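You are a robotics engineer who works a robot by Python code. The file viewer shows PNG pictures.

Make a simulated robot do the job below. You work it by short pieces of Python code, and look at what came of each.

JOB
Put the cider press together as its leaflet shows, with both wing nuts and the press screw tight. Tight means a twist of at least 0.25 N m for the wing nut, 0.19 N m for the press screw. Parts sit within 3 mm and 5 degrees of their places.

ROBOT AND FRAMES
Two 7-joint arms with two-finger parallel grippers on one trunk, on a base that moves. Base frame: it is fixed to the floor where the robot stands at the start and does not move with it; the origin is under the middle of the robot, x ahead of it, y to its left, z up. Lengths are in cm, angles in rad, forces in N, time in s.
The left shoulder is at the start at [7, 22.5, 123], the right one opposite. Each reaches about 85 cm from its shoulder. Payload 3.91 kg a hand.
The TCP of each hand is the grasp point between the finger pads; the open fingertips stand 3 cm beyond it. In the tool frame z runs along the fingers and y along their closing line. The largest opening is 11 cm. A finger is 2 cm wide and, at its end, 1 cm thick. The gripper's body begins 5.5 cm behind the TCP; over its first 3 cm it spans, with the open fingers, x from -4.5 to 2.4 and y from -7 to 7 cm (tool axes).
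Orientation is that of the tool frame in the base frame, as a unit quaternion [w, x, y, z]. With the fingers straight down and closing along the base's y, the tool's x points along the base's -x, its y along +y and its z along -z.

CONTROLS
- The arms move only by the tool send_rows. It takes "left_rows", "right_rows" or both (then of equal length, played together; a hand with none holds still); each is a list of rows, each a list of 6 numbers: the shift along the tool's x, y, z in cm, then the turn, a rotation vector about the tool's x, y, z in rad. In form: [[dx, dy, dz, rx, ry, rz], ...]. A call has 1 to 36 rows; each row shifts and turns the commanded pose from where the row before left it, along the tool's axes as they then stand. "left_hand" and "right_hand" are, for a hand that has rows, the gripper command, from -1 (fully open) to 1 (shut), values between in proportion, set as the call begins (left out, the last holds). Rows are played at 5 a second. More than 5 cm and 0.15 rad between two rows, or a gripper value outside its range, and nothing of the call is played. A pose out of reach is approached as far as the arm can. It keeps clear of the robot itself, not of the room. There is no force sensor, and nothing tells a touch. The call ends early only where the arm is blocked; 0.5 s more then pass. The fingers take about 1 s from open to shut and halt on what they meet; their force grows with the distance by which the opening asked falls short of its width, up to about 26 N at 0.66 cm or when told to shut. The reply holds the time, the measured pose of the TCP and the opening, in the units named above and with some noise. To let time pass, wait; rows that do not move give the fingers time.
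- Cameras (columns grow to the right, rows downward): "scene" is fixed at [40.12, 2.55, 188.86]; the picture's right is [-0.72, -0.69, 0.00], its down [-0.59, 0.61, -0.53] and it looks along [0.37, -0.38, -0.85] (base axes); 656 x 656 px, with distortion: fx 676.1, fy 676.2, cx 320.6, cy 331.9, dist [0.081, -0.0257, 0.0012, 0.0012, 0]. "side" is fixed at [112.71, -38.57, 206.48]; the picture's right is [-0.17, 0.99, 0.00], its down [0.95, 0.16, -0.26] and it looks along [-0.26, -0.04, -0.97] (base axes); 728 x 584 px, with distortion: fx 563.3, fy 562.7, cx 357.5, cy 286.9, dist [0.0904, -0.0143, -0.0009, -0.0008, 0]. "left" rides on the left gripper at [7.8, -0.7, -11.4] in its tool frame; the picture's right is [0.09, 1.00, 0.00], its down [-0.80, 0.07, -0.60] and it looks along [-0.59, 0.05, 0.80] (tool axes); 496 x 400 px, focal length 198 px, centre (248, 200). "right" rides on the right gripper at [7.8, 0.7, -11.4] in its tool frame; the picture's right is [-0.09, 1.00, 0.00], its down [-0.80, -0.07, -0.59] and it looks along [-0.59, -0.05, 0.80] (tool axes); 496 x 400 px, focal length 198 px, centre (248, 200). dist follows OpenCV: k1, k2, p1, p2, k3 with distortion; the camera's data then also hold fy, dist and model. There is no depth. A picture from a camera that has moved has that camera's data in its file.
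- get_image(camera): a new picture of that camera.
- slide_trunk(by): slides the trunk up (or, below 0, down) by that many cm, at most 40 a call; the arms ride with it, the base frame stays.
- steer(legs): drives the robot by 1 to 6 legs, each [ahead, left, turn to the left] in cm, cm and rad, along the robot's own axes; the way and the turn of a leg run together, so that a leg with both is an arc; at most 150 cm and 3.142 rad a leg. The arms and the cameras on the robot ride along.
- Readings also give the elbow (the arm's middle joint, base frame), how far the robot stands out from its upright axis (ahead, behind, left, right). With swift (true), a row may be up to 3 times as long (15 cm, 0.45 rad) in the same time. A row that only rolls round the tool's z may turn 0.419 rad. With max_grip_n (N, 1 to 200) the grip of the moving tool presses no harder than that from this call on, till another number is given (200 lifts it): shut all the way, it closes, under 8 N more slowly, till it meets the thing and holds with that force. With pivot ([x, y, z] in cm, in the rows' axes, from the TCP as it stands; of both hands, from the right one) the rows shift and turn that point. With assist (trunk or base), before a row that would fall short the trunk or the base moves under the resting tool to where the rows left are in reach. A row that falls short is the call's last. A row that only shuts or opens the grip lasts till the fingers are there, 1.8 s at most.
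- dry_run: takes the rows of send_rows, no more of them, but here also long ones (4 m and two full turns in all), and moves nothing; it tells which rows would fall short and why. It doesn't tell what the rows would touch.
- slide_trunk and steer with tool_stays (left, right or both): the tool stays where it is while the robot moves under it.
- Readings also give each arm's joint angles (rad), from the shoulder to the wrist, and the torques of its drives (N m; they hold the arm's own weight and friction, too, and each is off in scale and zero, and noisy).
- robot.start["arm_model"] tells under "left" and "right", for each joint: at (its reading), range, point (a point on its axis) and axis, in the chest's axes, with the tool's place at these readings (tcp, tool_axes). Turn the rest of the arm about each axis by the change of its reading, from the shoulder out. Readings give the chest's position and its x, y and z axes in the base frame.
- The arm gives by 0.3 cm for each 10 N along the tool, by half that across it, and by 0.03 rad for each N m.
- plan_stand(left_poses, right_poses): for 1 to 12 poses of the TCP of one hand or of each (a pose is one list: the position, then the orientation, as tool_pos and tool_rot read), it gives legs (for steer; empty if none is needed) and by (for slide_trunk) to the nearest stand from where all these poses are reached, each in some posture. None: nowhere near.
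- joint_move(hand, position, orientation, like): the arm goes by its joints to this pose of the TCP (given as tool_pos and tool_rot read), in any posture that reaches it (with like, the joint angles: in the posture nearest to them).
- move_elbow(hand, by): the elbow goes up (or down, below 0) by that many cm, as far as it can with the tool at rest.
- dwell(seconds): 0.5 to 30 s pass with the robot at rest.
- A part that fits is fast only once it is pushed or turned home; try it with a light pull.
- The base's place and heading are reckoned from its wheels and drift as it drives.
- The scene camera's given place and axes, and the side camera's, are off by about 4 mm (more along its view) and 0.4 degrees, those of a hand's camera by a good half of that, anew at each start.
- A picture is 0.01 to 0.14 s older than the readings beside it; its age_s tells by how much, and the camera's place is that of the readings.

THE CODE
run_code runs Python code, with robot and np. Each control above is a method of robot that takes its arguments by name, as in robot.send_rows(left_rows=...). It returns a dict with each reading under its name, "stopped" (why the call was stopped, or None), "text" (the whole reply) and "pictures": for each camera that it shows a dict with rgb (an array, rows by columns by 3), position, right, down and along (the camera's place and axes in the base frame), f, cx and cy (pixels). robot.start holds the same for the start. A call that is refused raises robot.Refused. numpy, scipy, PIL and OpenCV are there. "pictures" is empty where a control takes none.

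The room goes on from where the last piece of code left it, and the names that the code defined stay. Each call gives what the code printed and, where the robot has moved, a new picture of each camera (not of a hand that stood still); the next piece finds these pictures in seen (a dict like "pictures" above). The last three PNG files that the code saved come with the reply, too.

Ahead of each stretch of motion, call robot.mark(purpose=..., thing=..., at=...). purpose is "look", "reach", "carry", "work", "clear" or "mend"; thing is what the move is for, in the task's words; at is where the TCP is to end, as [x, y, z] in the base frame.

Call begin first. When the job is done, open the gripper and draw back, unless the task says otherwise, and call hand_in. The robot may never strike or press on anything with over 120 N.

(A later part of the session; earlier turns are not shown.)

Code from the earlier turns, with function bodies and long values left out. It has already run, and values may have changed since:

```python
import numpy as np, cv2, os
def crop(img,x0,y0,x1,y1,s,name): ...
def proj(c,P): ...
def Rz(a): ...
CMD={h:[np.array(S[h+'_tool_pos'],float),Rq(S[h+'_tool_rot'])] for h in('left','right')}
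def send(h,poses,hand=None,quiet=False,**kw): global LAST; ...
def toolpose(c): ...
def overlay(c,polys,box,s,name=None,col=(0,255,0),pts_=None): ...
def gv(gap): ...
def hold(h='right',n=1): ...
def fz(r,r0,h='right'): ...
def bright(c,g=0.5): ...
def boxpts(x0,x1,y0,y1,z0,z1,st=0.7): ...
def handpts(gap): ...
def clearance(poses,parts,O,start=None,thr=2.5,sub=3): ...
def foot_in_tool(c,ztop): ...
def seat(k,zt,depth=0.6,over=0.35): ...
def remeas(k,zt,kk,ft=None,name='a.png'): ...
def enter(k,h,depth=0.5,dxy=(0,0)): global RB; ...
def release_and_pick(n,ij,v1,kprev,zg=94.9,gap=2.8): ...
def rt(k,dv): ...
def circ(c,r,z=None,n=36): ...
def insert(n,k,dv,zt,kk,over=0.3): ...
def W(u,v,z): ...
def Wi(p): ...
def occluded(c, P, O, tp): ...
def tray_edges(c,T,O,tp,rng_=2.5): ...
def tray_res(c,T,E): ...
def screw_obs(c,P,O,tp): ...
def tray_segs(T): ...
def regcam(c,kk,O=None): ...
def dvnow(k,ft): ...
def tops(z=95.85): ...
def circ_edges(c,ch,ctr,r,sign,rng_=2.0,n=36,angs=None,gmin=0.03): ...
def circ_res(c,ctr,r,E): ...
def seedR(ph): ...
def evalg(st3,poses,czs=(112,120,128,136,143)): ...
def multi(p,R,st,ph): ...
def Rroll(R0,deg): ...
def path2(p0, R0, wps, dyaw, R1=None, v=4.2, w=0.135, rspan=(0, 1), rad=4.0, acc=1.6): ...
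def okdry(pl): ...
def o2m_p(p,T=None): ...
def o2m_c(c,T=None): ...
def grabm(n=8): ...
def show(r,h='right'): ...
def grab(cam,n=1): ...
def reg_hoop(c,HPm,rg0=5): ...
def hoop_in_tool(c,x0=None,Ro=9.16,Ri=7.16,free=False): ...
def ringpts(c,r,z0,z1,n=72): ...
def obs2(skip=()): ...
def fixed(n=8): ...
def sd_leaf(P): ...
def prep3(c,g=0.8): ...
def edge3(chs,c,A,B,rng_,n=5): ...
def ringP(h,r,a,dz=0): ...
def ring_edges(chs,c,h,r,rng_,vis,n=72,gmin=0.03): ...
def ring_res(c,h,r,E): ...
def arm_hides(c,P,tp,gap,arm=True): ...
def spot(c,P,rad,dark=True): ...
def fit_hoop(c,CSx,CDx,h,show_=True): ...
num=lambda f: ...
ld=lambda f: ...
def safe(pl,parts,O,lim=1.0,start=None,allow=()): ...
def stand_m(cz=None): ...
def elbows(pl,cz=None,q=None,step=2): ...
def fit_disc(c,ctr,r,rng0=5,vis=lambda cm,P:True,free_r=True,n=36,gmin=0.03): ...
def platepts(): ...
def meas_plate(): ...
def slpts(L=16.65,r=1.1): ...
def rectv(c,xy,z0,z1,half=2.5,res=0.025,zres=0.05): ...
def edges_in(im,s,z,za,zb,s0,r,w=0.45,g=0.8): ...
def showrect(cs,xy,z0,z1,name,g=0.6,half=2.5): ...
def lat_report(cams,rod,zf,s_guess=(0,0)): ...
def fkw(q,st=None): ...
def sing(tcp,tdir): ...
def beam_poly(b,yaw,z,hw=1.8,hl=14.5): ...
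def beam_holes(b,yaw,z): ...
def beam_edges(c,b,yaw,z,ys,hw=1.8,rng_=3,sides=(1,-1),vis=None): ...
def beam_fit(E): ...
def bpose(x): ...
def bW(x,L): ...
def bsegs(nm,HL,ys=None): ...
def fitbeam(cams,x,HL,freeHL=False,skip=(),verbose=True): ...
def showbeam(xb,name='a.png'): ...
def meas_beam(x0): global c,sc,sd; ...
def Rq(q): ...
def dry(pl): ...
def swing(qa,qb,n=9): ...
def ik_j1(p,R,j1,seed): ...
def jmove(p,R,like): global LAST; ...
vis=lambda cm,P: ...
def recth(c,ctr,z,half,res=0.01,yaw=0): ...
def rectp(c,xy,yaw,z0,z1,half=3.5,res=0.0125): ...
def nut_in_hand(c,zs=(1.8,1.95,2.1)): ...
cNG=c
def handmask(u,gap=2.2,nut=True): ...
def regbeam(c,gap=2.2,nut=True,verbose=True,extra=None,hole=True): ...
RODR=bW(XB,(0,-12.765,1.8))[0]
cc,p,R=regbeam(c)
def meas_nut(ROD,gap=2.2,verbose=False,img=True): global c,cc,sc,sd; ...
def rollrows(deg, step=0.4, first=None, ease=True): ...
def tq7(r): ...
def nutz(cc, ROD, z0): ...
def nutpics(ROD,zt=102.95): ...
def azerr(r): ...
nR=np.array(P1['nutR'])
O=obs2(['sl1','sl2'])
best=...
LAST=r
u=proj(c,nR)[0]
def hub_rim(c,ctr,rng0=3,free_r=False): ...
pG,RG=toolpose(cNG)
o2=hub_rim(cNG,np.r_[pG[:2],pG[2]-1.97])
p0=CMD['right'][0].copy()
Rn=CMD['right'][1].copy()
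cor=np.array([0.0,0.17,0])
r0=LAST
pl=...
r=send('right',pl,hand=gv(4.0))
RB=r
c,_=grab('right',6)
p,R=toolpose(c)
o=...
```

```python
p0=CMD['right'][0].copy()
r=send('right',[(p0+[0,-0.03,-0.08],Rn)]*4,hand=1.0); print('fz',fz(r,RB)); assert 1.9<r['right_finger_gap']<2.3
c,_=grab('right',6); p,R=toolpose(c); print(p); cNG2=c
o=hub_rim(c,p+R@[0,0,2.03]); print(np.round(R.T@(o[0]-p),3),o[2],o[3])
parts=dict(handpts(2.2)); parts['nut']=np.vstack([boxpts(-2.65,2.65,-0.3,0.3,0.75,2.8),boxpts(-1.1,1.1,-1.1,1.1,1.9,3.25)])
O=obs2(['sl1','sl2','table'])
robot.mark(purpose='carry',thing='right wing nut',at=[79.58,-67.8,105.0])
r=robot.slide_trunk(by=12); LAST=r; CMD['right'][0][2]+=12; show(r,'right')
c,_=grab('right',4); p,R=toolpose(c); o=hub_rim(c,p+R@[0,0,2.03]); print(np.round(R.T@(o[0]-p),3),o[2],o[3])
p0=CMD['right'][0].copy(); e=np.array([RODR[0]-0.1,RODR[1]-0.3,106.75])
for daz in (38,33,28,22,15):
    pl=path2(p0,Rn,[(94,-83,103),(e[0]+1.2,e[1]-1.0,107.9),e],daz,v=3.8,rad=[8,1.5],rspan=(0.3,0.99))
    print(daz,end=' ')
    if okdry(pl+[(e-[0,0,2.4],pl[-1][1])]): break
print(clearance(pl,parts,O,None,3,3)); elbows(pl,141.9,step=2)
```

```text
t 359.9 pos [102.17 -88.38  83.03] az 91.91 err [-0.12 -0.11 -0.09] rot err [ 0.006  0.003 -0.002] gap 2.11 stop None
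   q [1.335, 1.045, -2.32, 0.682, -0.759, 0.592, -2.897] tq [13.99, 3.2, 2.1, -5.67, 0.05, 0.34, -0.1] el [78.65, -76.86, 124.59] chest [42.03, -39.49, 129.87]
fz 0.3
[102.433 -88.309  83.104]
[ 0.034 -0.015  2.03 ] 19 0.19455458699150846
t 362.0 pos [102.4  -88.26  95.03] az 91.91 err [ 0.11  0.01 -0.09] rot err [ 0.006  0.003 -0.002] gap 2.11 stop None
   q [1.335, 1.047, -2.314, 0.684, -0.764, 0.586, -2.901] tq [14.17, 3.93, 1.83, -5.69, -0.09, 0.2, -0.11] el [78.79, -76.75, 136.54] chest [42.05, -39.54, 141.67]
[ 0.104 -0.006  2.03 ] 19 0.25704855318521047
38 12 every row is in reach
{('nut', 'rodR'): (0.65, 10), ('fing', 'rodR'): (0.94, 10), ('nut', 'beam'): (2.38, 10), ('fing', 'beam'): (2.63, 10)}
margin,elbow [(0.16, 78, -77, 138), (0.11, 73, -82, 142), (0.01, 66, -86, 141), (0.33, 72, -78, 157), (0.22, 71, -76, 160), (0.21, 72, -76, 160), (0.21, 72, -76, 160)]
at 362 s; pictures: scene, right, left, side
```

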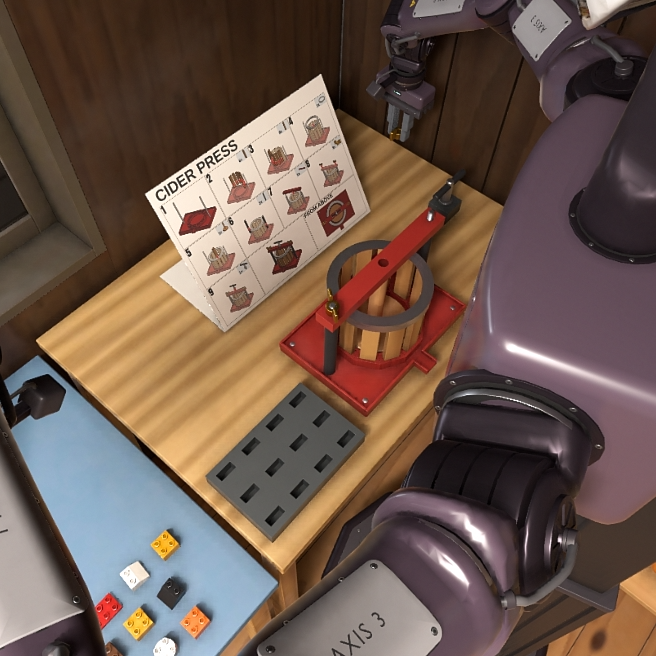

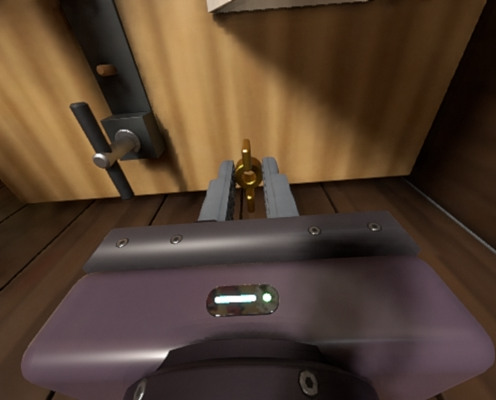

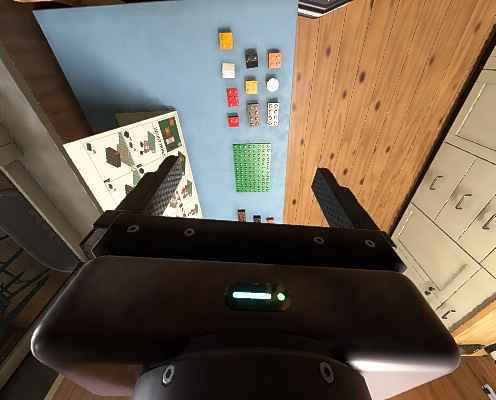

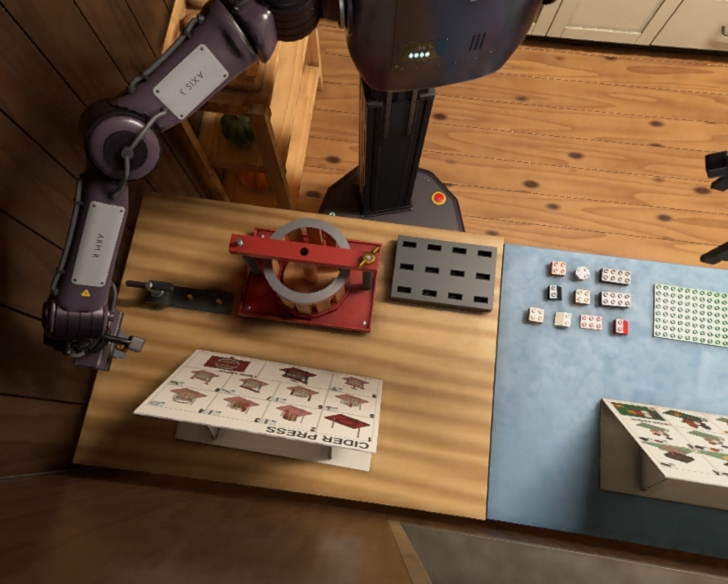

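```python
cS2=c
safe(pl,parts,O,lim=0.6)
r=send('right',pl); RH=r; print(r["right joints allow a turn about the tool's z of"])
NIT=np.array([0.11,-0.02,3.16])
p,R=meas_nut(RODR,verbose=True)
o=hub_rim(c,p*0+toolpose(c)[0]+toolpose(c)[1]@[0.1,0,1.97]); print(np.round(toolpose(c)[1].T@(o[0]-toolpose(c)[0]),3),o[2],o[3]); nut_in_hand(c,(1.87,))
crop(np.hstack([bright(x_,0.6)['rgb'][130:225,215:285] for x_ in (cNG,cS2,c)]),0,0,210,95,6,'b.png')
```

```text
clearance {('nut', 'rodR'): (0.65, 10), ('fing', 'rodR'): (0.94, 10), ('nut', 'beam'): (2.38, 10), ('fing', 'beam'): (2.63, 10)}
11 every row is in reach
t 366.2 pos [ 79.56 -67.82 106.75] az 130.04 err [0.08 0.27 0.  ] rot err [-0.003  0.004  0.001] gap 2.11 stop None
   q [0.374, 1.855, -0.888, 2.297, -1.021, -0.112, -2.986] tq [4.57, 9.31, 5.65, 0.53, -0.05, 0.4, -0.03] el [64.38, -86.65, 148.48] chest [41.95, -39.46, 141.38]
[5.934, 0.0]
{'T1': (14, 0.01), 'B-1': (13, 0.1), 'T-1': (6, -0.01), 'H': (4, -0.05), 'hoop': (17, -0.0)} screws 1 d [ 0.224 -0.08   0.088 -0.001  0.001  0.002]
tcp [ 79.702 -67.918 106.903] az 130.2 tcp axis - rod [ 0.111 -0.136] nut bottom - rod [ 0.024 -0.065  0.843] axis [-0.004 -0.004 -1.   ]
[ 0.126 -0.022  1.97 ] 18 0.20066934281364623
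  dz 1.87 tool [ 0.116 -0.018  1.87 ] r 0.595 24 0.19
at 366 s; pictures: scene, right, side, a.png, b.png
```

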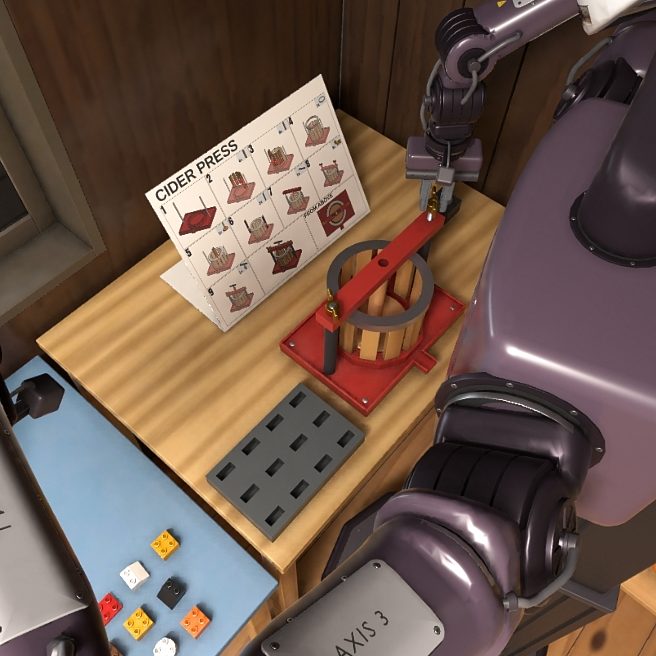

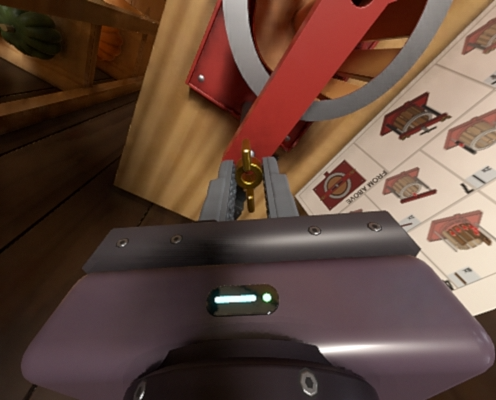

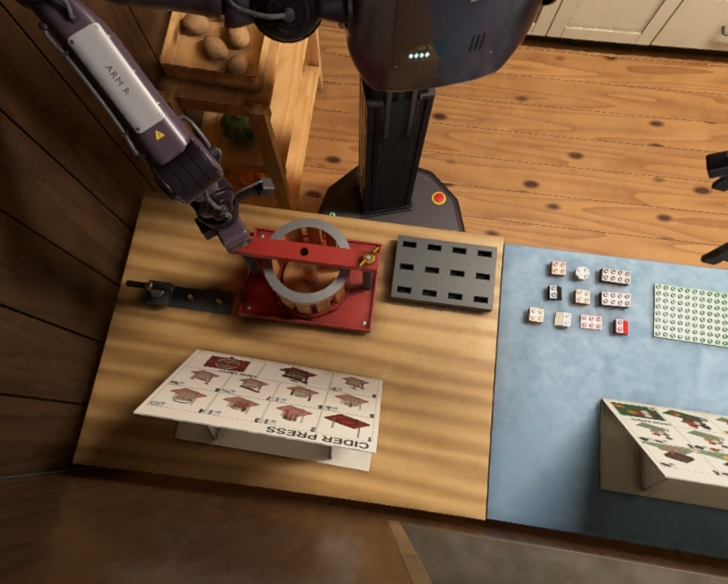

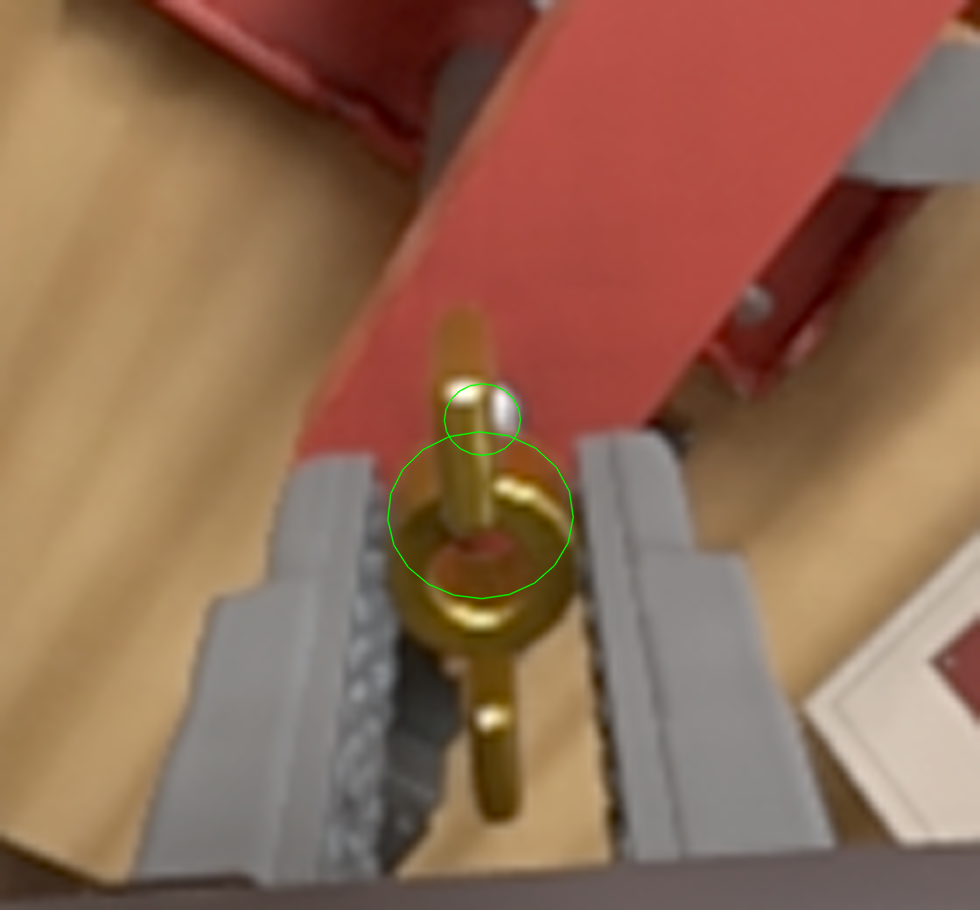

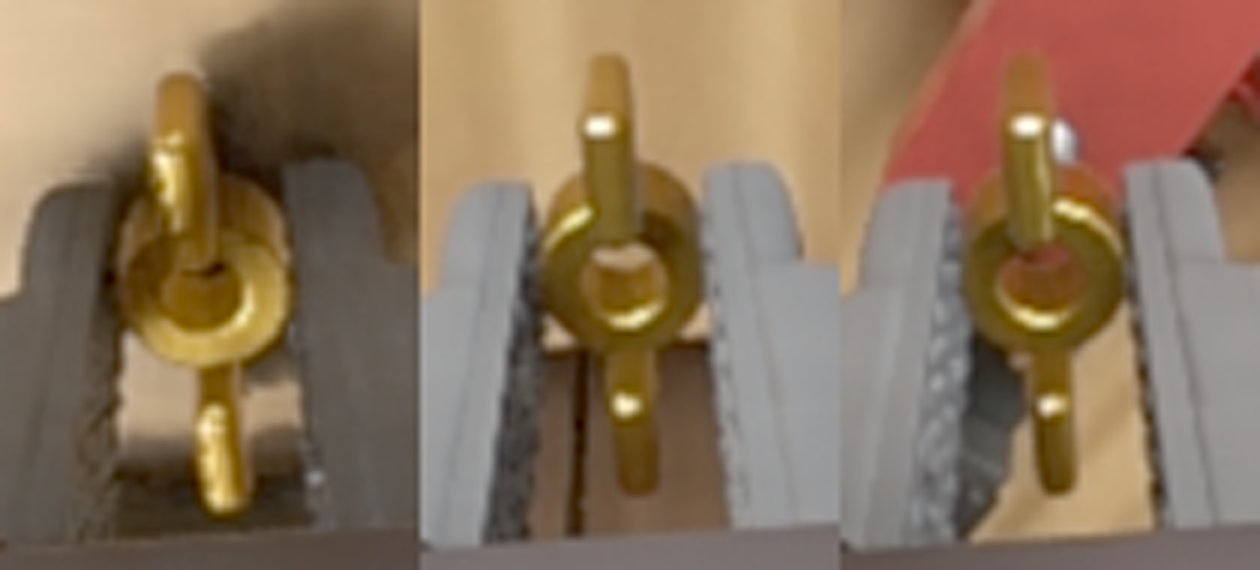

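```python
NIT=np.array([0.125,-0.02,3.16])
sc,sd=fixed(8); nb=p+R@NIT
u=proj(sc,nb)[0]; overlay(bright(sc,0.7),[circ(nb,1.1,nb[2],20),circ(nb,0.55,nb[2]+1.3,20),circ(nb,1.1,nb[2]+1.3,20),circ(RODR,0.5,101.1,20)],(u[0]-25,u[1]-30,u[0]+30,u[1]+25),16,'a.png')
showrect([cc,sc,sd],RODR,97,111,'b.png',half=2.5)
```

```text
at 366 s; pictures: a.png, b.png
```

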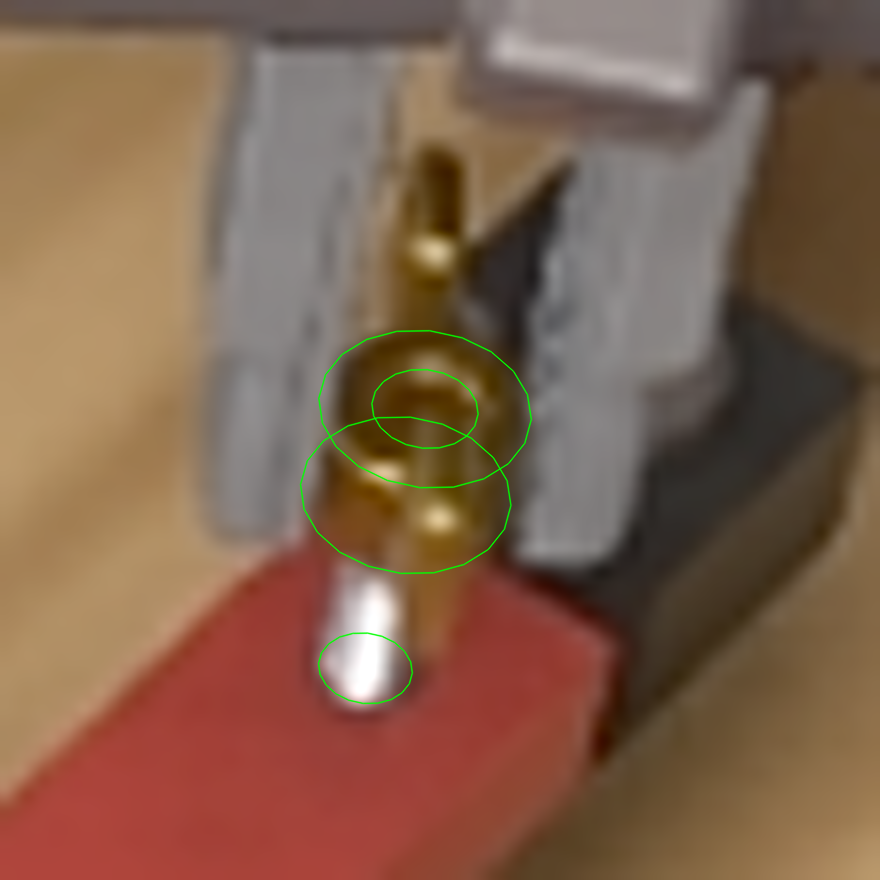

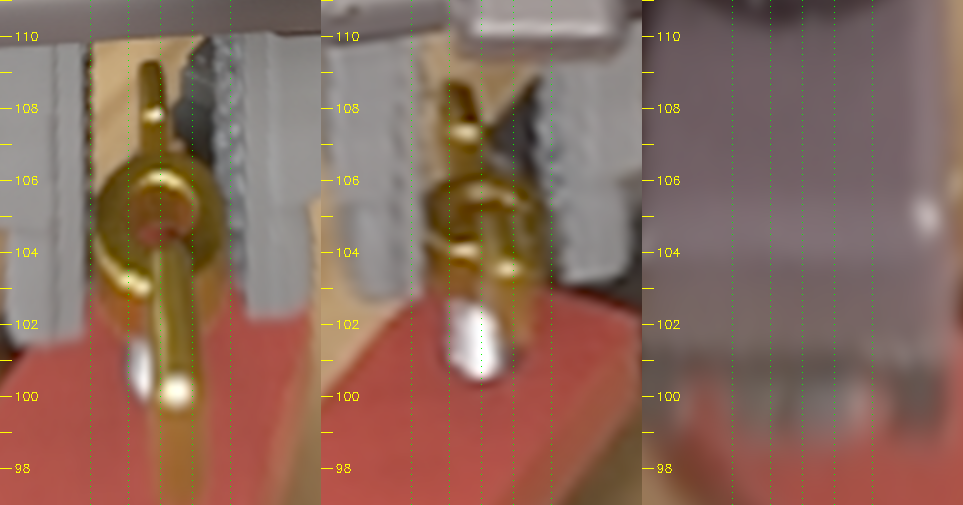

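```python
p0=CMD['right'][0].copy(); Rn=CMD['right'][1].copy(); cor=np.array([0.0,0.02,0])
r=send('right',[(p0+cor+[0,0,-z],Rn) for z in (0.3,0.65,0.95,1.25)]); print('fz',fz(r,RH))
p,R=meas_nut(RODR); nut_in_hand(c,(1.87,))
```

```text
t 367.2 pos [ 79.33 -68.07 106.11] az 130.04 err [-0.15  0.    0.61] rot err [-0.007 -0.005  0.001] gap 2.11 stop None
   q [0.36, 1.847, -0.902, 2.285, -1.0, -0.134, -3.0] tq [1.95, 6.56, 2.57, 0.45, 0.21, 0.56, -0.08] el [64.66, -86.14, 148.29] chest [41.74, -39.39, 141.35]
fz 14.9
tcp [ 79.577 -68.089 106.207] az 130.2 tcp axis - rod [ 0.008 -0.322] nut bottom - rod [-0.087 -0.241  0.146] axis [ 0.003 -0.009 -1.   ]
  dz 1.87 tool [ 0.095 -0.014  1.869] r 0.588 22 0.18
at 367 s; pictures: scene, right, side, a.png
```

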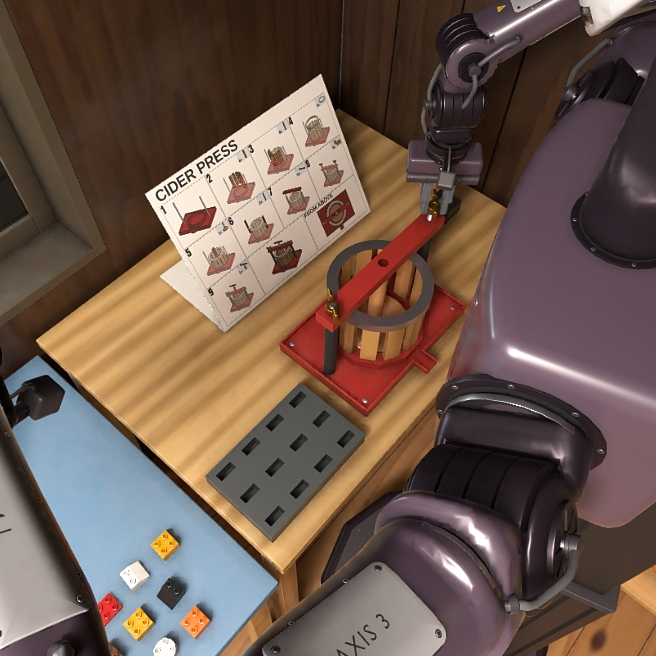

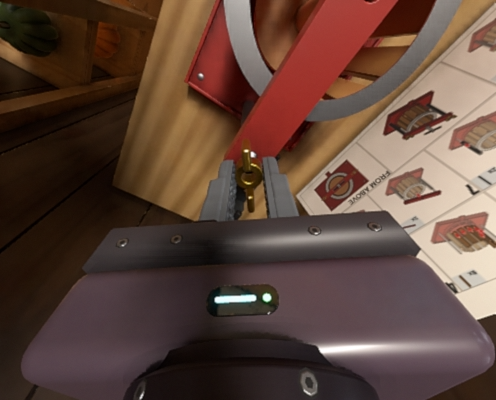

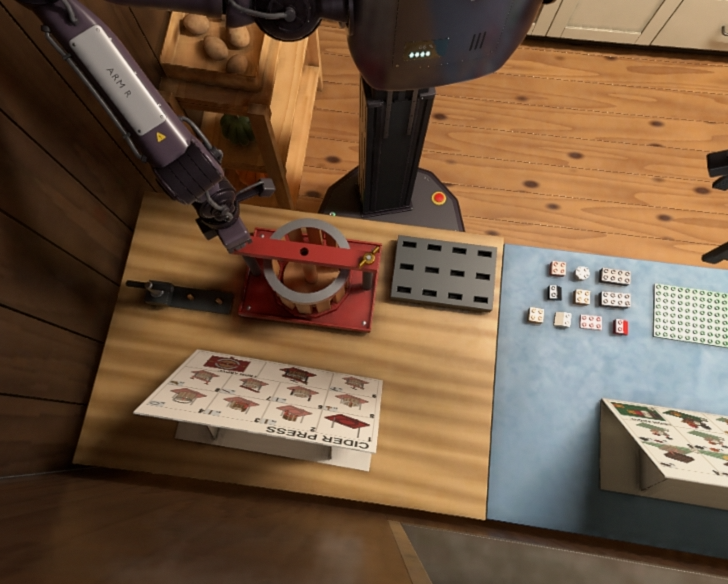

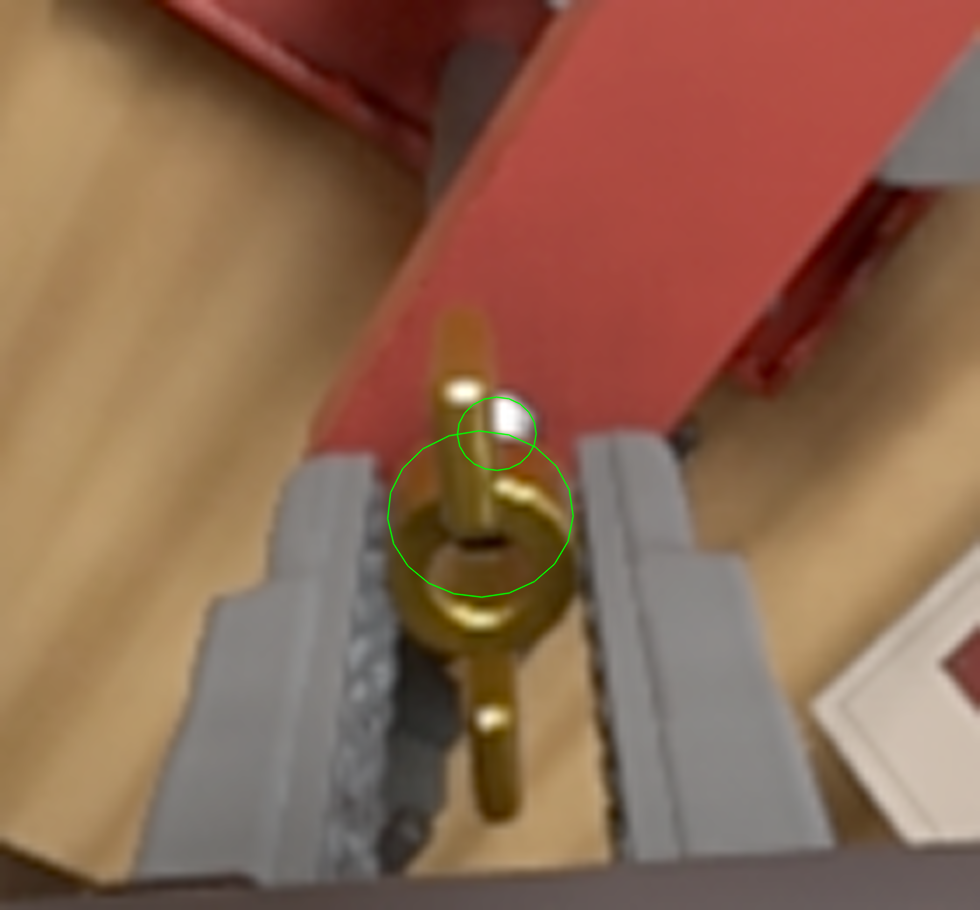

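```python
robot.mark(purpose='mend',thing='right wing nut',at=[79.58,-67.8,106.3])
NIT=np.array([0.06,-0.02,3.29])
p0=CMD['right'][0].copy(); cor=np.array([0.03,0.17,0])
r=send('right',[(p0+[0,0,0.5],Rn),(p0+cor*0.6+[0,0,0.85],Rn),(p0+cor+[0,0,0.85],Rn)]); print('fz',fz(r,RH))
p,R=meas_nut(RODR,verbose=True)
sc,sd=fixed(8); nb=p+R@NIT
u=proj(sc,nb)[0]; overlay(bright(sc,0.7),[circ(nb,1.1,nb[2],20),circ(nb,0.55,nb[2]+1.3,20),circ(nb,1.1,nb[2]+1.3,20),circ(RODR,0.5,101.1,20)],(u[0]-25,u[1]-30,u[0]+30,u[1]+25),16,'b.png')
```

```text
t 368.1 pos [ 79.41 -67.99 106.52] az 130.04 err [-0.1  -0.09  0.17] rot err [-0.004 -0.     0.001] gap 2.11 stop None
   q [0.367, 1.85, -0.89, 2.293, -1.016, -0.122, -2.988] tq [4.76, 9.04, 5.19, 0.04, -0.15, 0.22, -0.11] el [64.64, -86.53, 147.94] chest [41.97, -39.52, 141.46]
fz 1.2
{'T1': (13, 0.0), 'B-1': (13, 0.09), 'T-1': (10, 0.13), 'H': (3, -0.06), 'hoop': (17, 0.01)} screws 1 d [ 0.114 -0.082  0.051 -0.002  0.001  0.003]
tcp [ 79.655 -67.879 106.602] az 130.2 tcp axis - rod [ 0.076 -0.109] nut bottom - rod [ 0.021 -0.079  0.412] axis [-0.    -0.008 -1.   ]
at 368 s; pictures: scene, right, side, a.png, b.png
```

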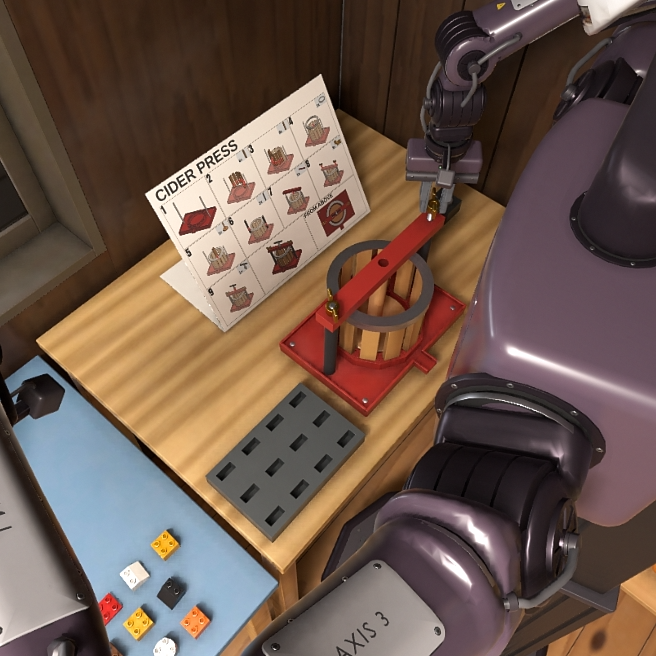

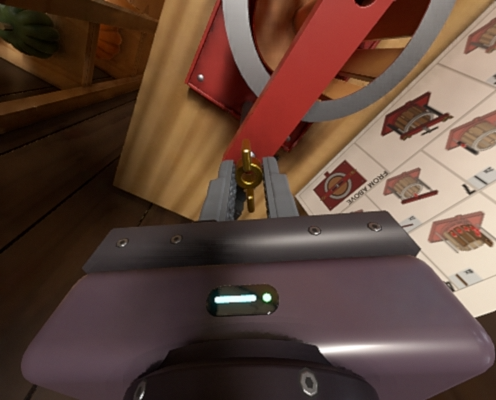

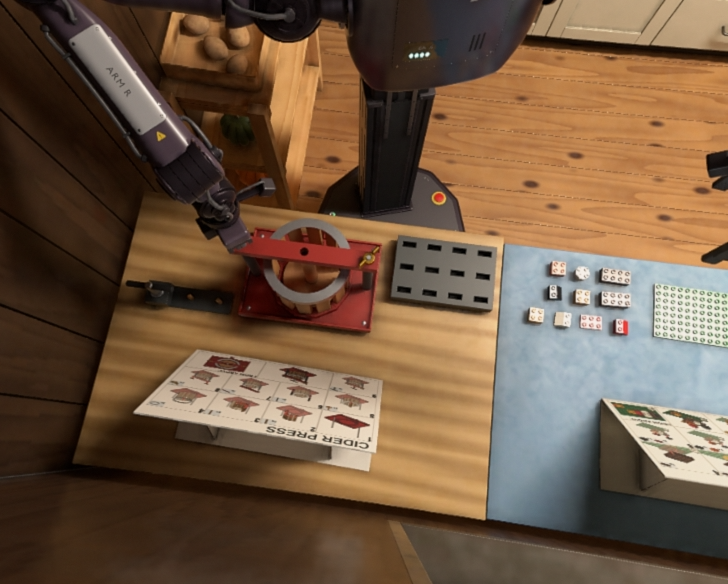

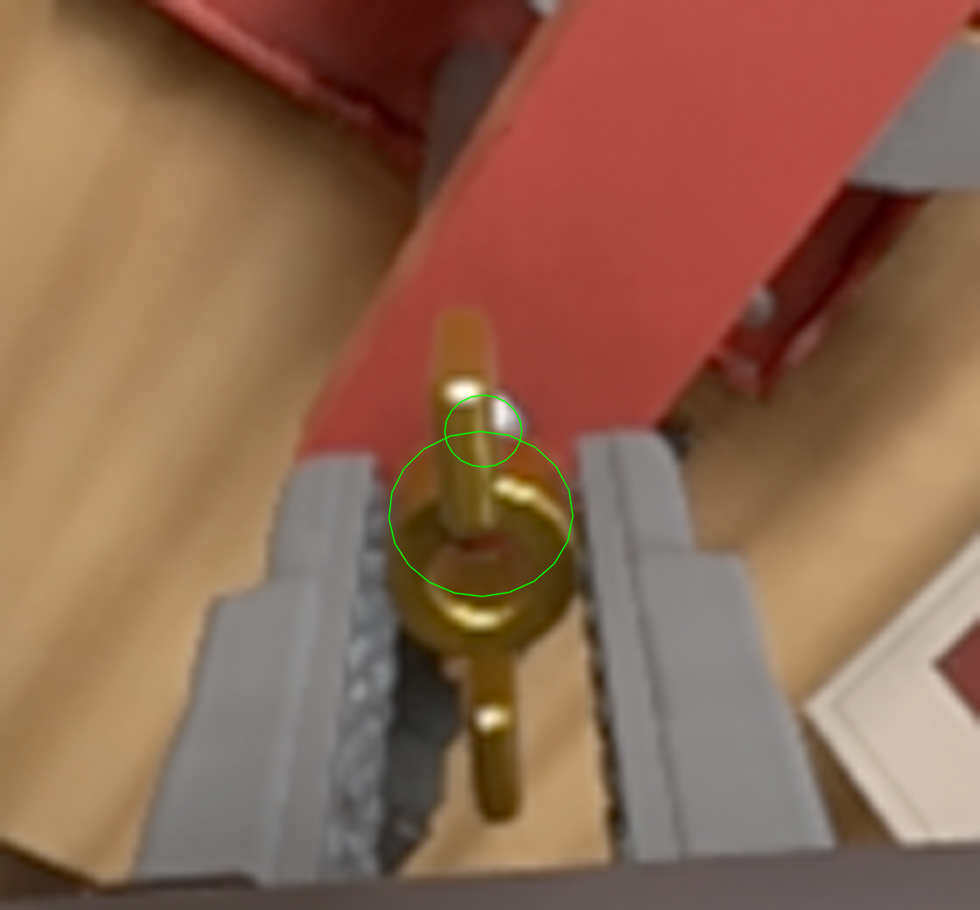

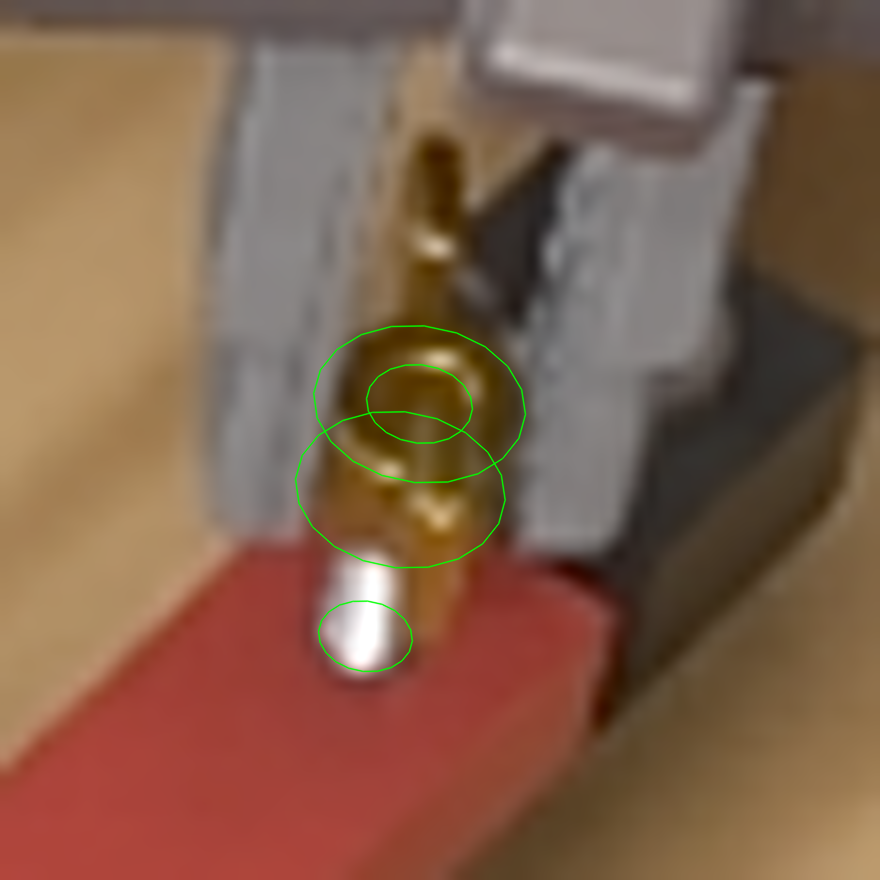

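```python
p0=CMD['right'][0].copy(); cor=np.array([0.03,0.10,0])
r=send('right',[(p0+cor+[0,0,-z],Rn) for z in (0.12,0.3,0.52,0.75)]); print('fz',fz(r,RH))
p,R=meas_nut(RODR)
```

```text
t 369.2 pos [ 79.45 -67.91 105.58] az 130.04 err [-0.09 -0.11 -0.02] rot err [-0.005  0.003  0.001] gap 2.11 stop None
   q [0.351, 1.826, -0.899, 2.274, -1.005, -0.145, -3.0] tq [4.99, 10.06, 5.01, 0.73, 0.11, 0.08, -0.1] el [64.9, -86.39, 147.59] chest [42.02, -39.54, 141.46]
fz -0.4
tcp [ 79.724 -67.907 105.632] az 130.2 tcp axis - rod [ 0.135 -0.133] nut bottom - rod [ 0.08  -0.102 -0.558] axis [-0.003 -0.006 -1.   ]
at 369 s; pictures: scene, right, side, a.png
```

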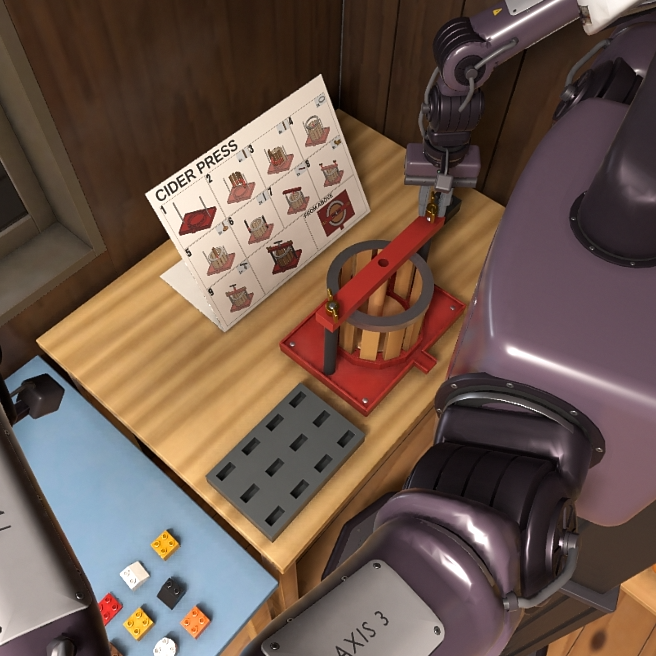

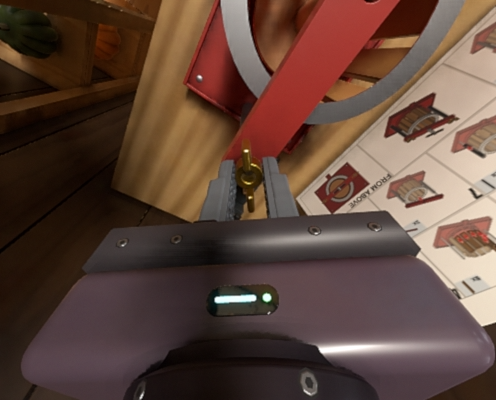

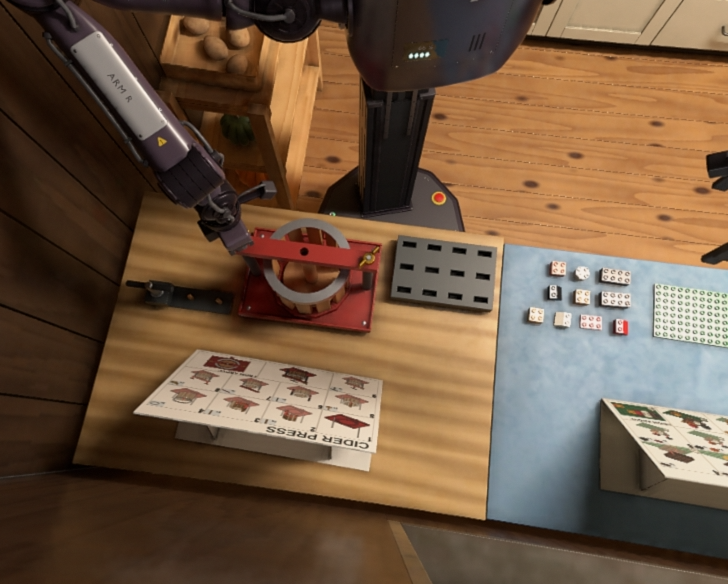

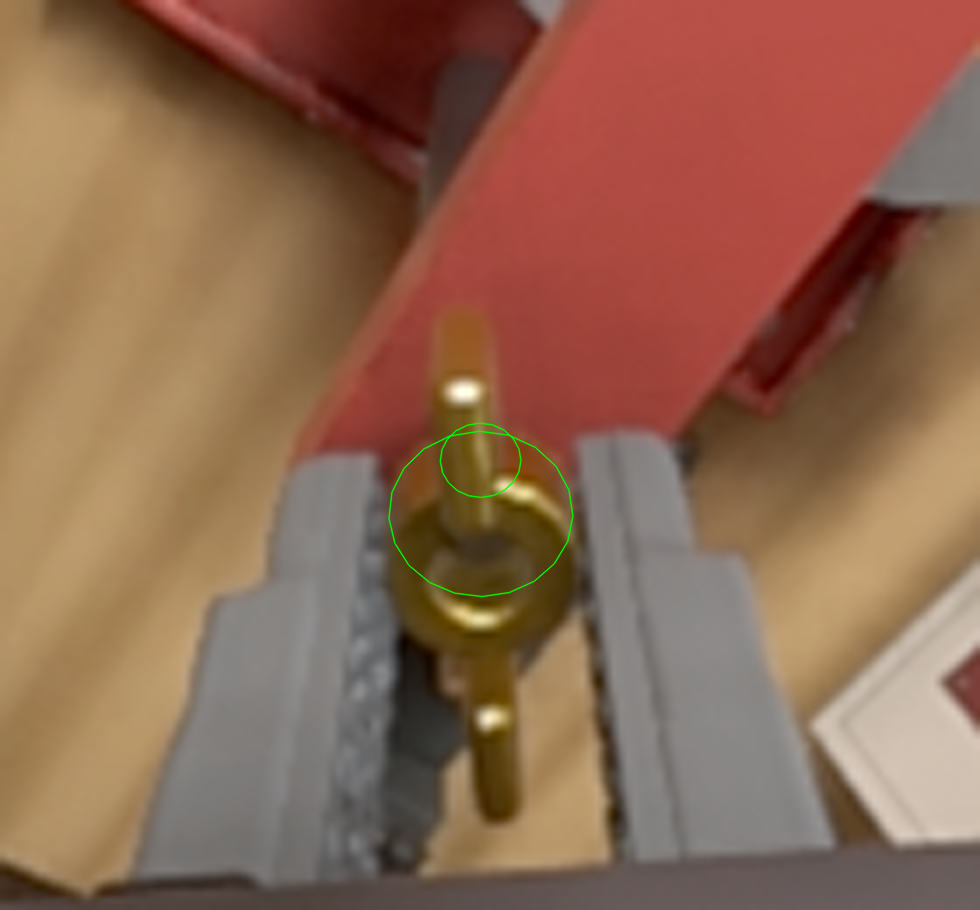

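```python
p0=CMD['right'][0].copy()
r=send('right',[(p0+[-0.02,0.04,-z],Rn) for z in (0.35,0.62,0.8)]); print('fz',fz(r,RH))
p,R=meas_nut(RODR)
def stroke(deg,off=(0,0),dz=0,parts_=4,step=0.41):
    # clockwise turn about a point at `off` in the tool; shifts ride on short rows between the pure rolls
    p,R=CMD['right'][0].copy(),CMD['right'][1].copy(); ctr=p+R@np.r_[off,0]; out=[]; a=np.radians(deg)/parts_
    for k in range(parts_):
        Rm=R@Rz(a/2); pm=ctr-Rm@np.r_[off,0]+[0,0,dz*(k+1)/parts_]
        R=R@Rz(0.14); out.append((pm.copy(),R.copy())); n=int(np.ceil((a-0.14)/step))
        for i in range(n): R=R@Rz((a-0.14)/n); out.append((pm.copy(),R.copy()))
    return out
if fz(r,RH)>2.5 and p[2]>104.9:
    robot.mark(purpose='work',thing='right wing nut',at=[79.58,-67.8,104.4])
    pl=stroke(336,(0.1,-0.02),-0.12,3); assert okdry(pl)
    r=send('right',pl); TURN=336; print('fz',fz(r,RH),'tq7',tq7(r),r["right joints allow a turn about the tool's z of"])
    p,R=meas_nut(RODR,verbose=True)
```

```text
t 370.1 pos [ 79.52 -67.91 104.99] az 130.04 err [ 0.   -0.15  0.19] rot err [-0.004 -0.     0.001] gap 2.11 stop None
   q [0.339, 1.81, -0.906, 2.264, -0.993, -0.162, -3.007] tq [3.7, 8.13, 4.28, 0.04, 0.19, 0.34, -0.16] el [65.2, -86.33, 146.98] chest [41.97, -39.55, 141.48]
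fz 6.3
tcp [ 79.666 -67.876 105.023] az 130.2 tcp axis - rod [ 0.083 -0.102] nut bottom - rod [ 0.028 -0.071 -1.167] axis [-0.002 -0.006 -1.   ]
18 every row is in reach
t 374.1 pos [ 79.39 -67.9  104.83] az 153.93 err [-0.13 -0.27  0.15] rot err [-0.    -0.    -0.001] gap 2.11 stop None
   q [0.501, 1.784, -1.045, 2.258, -1.031, -0.176, 2.845] tq [5.48, 7.49, 5.02, 2.06, 0.74, 0.96, 0.02] el [64.02, -86.75, 146.0] chest [41.93, -39.58, 141.4]
fz 1.1 tq7 0.02 [0.175, -5.76]
{'T1': (16, 0.38), 'B-1': (19, -0.08), 'T-1': (16, -0.0), 'H': (20, -0.21), 'hoop': (13, 0.02)} screws 1 d [ 0.212 -0.242  0.106 -0.003  0.004  0.002]
tcp [ 79.691 -67.857 104.86 ] az 154.0 tcp axis - rod [ 0.11  -0.068] nut bottom - rod [ 0.047 -0.06  -1.33 ] axis [-0.001 -0.001 -1.   ]
at 374 s; pictures: scene, right, side, a.png
```

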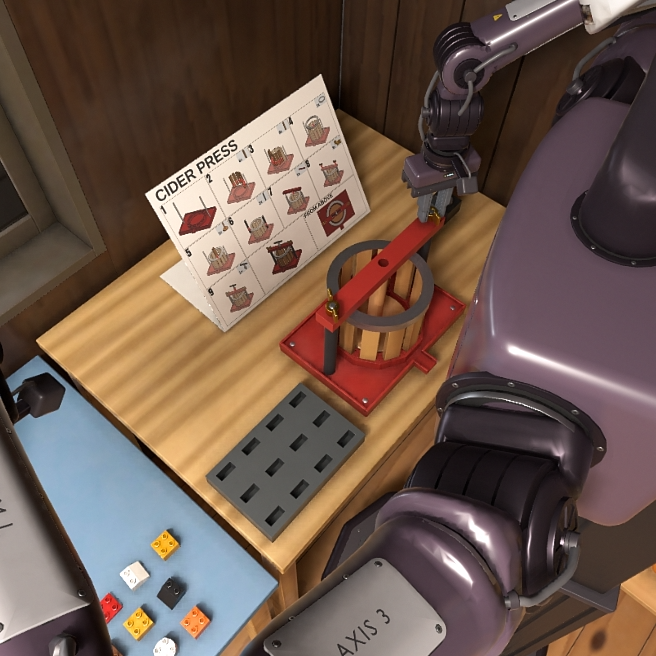

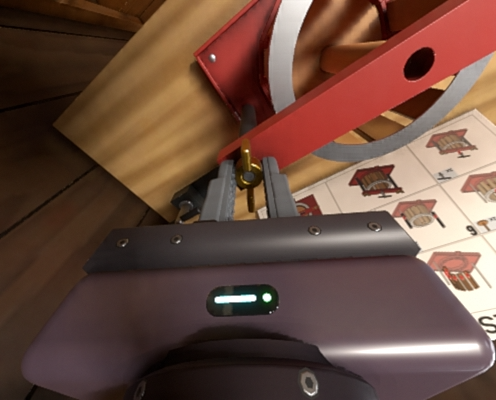

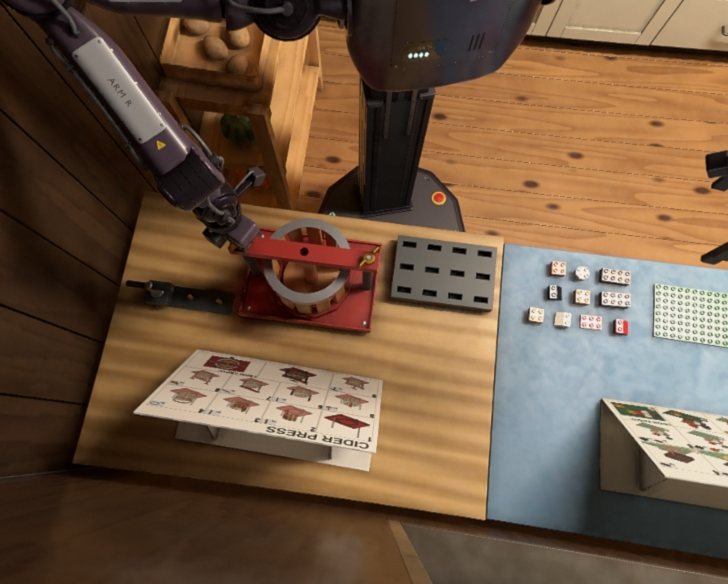

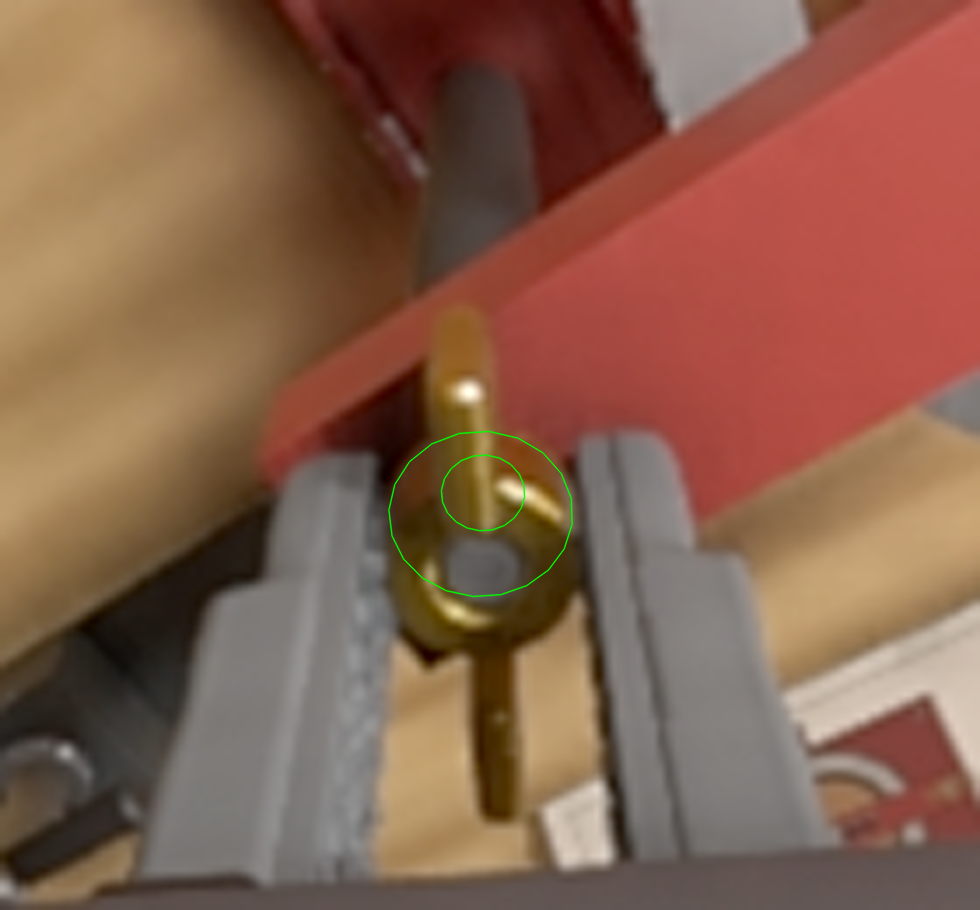

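```python
print(CMD['right'][0])
def windback(deg,to):
    pl=hold()+rollrows(-deg,0.41,first=np.array(to)-CMD['right'][0]); assert okdry(pl)
    return send('right',pl,hand=gv(6.6))
r=windback(336,[79.45,-67.76,104.55]); RF=r; print(r["right joints allow a turn about the tool's z of"])
p,R=meas_nut(RODR,gap=6.6); sc,sd=fixed(6); nutz(cc,RODR,102.85); nutpics(RODR,102.85)
off=(p+R@[0,0,3])[:2]-RODR[:2]
assert np.linalg.norm(off)<0.35
p0=CMD['right'][0].copy(); Rn=CMD['right'][1].copy(); cor=np.r_[-0.6*off,104.62-p[2]]
r=send('right',[(p0+cor,Rn)]*4,hand=1.0); assert r['right_finger_gap']<2.4
pl=rollrows(340,0.41,first=np.array([0,0,-0.1])); assert okdry(pl)
r=send('right',pl); TURN+=340; print(TURN,'fz',fz(r,RF),'tq7',tq7(r),r["right joints allow a turn about the tool's z of"])
```

```text
[ 79.515 -67.632 104.68 ]
17 every row is in reach
t 378.5 pos [ 79.26 -67.74 104.34] az 130.08 err [-0.19  0.02 -0.21] rot err [-0.001  0.003  0.002] gap 6.6 stop None
   q [0.271, 1.812, -0.866, 2.255, -0.963, -0.161, -3.011] tq [5.43, 10.28, 5.31, 0.36, -0.01, 0.42, -0.02] el [65.48, -86.52, 147.53] chest [41.87, -39.54, 141.48]
[5.934, 0.0]
tcp [ 79.597 -67.824 104.54 ] az 130.1 tcp axis - rod [ 0.002 -0.041] nut bottom - rod [-0.053 -0.009 -1.65 ] axis [-0.005 -0.003 -1.   ]
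hub top z,r,dxy [103.113   1.049  -0.021  -0.013] 20 0.22
t 380.3 pos [ 79.34 -67.68 104.6 ] az 129.93 err [-0.11  0.06 -0.03] rot err [ 0.005 -0.004 -0.001] gap 1.99 stop None
   q [0.272, 1.824, -0.873, 2.265, -0.949, -0.164, -3.009] tq [4.88, 11.05, 4.46, 1.01, -0.75, 0.35, -0.07] el [65.28, -86.17, 147.84] chest [41.98, -39.46, 141.47]
16 every row is in reach
t 383.9 pos [ 79.32 -67.8  104.48] az 150.04 err [-0.13 -0.06 -0.05] rot err [ 0.004 -0.001  0.001] gap 1.99 stop None
   q [0.468, 1.784, -1.033, 2.253, -1.005, -0.18, 2.904] tq [7.3, 9.78, 6.99, 0.2, 0.42, -0.24, -0.02] el [64.89, -86.67, 145.73] chest [42.06, -39.68, 141.57]
676 fz -6.3 tq7 -0.02 [0.0, -5.934]
at 384 s; pictures: scene, right, side, a.png, b.png
```

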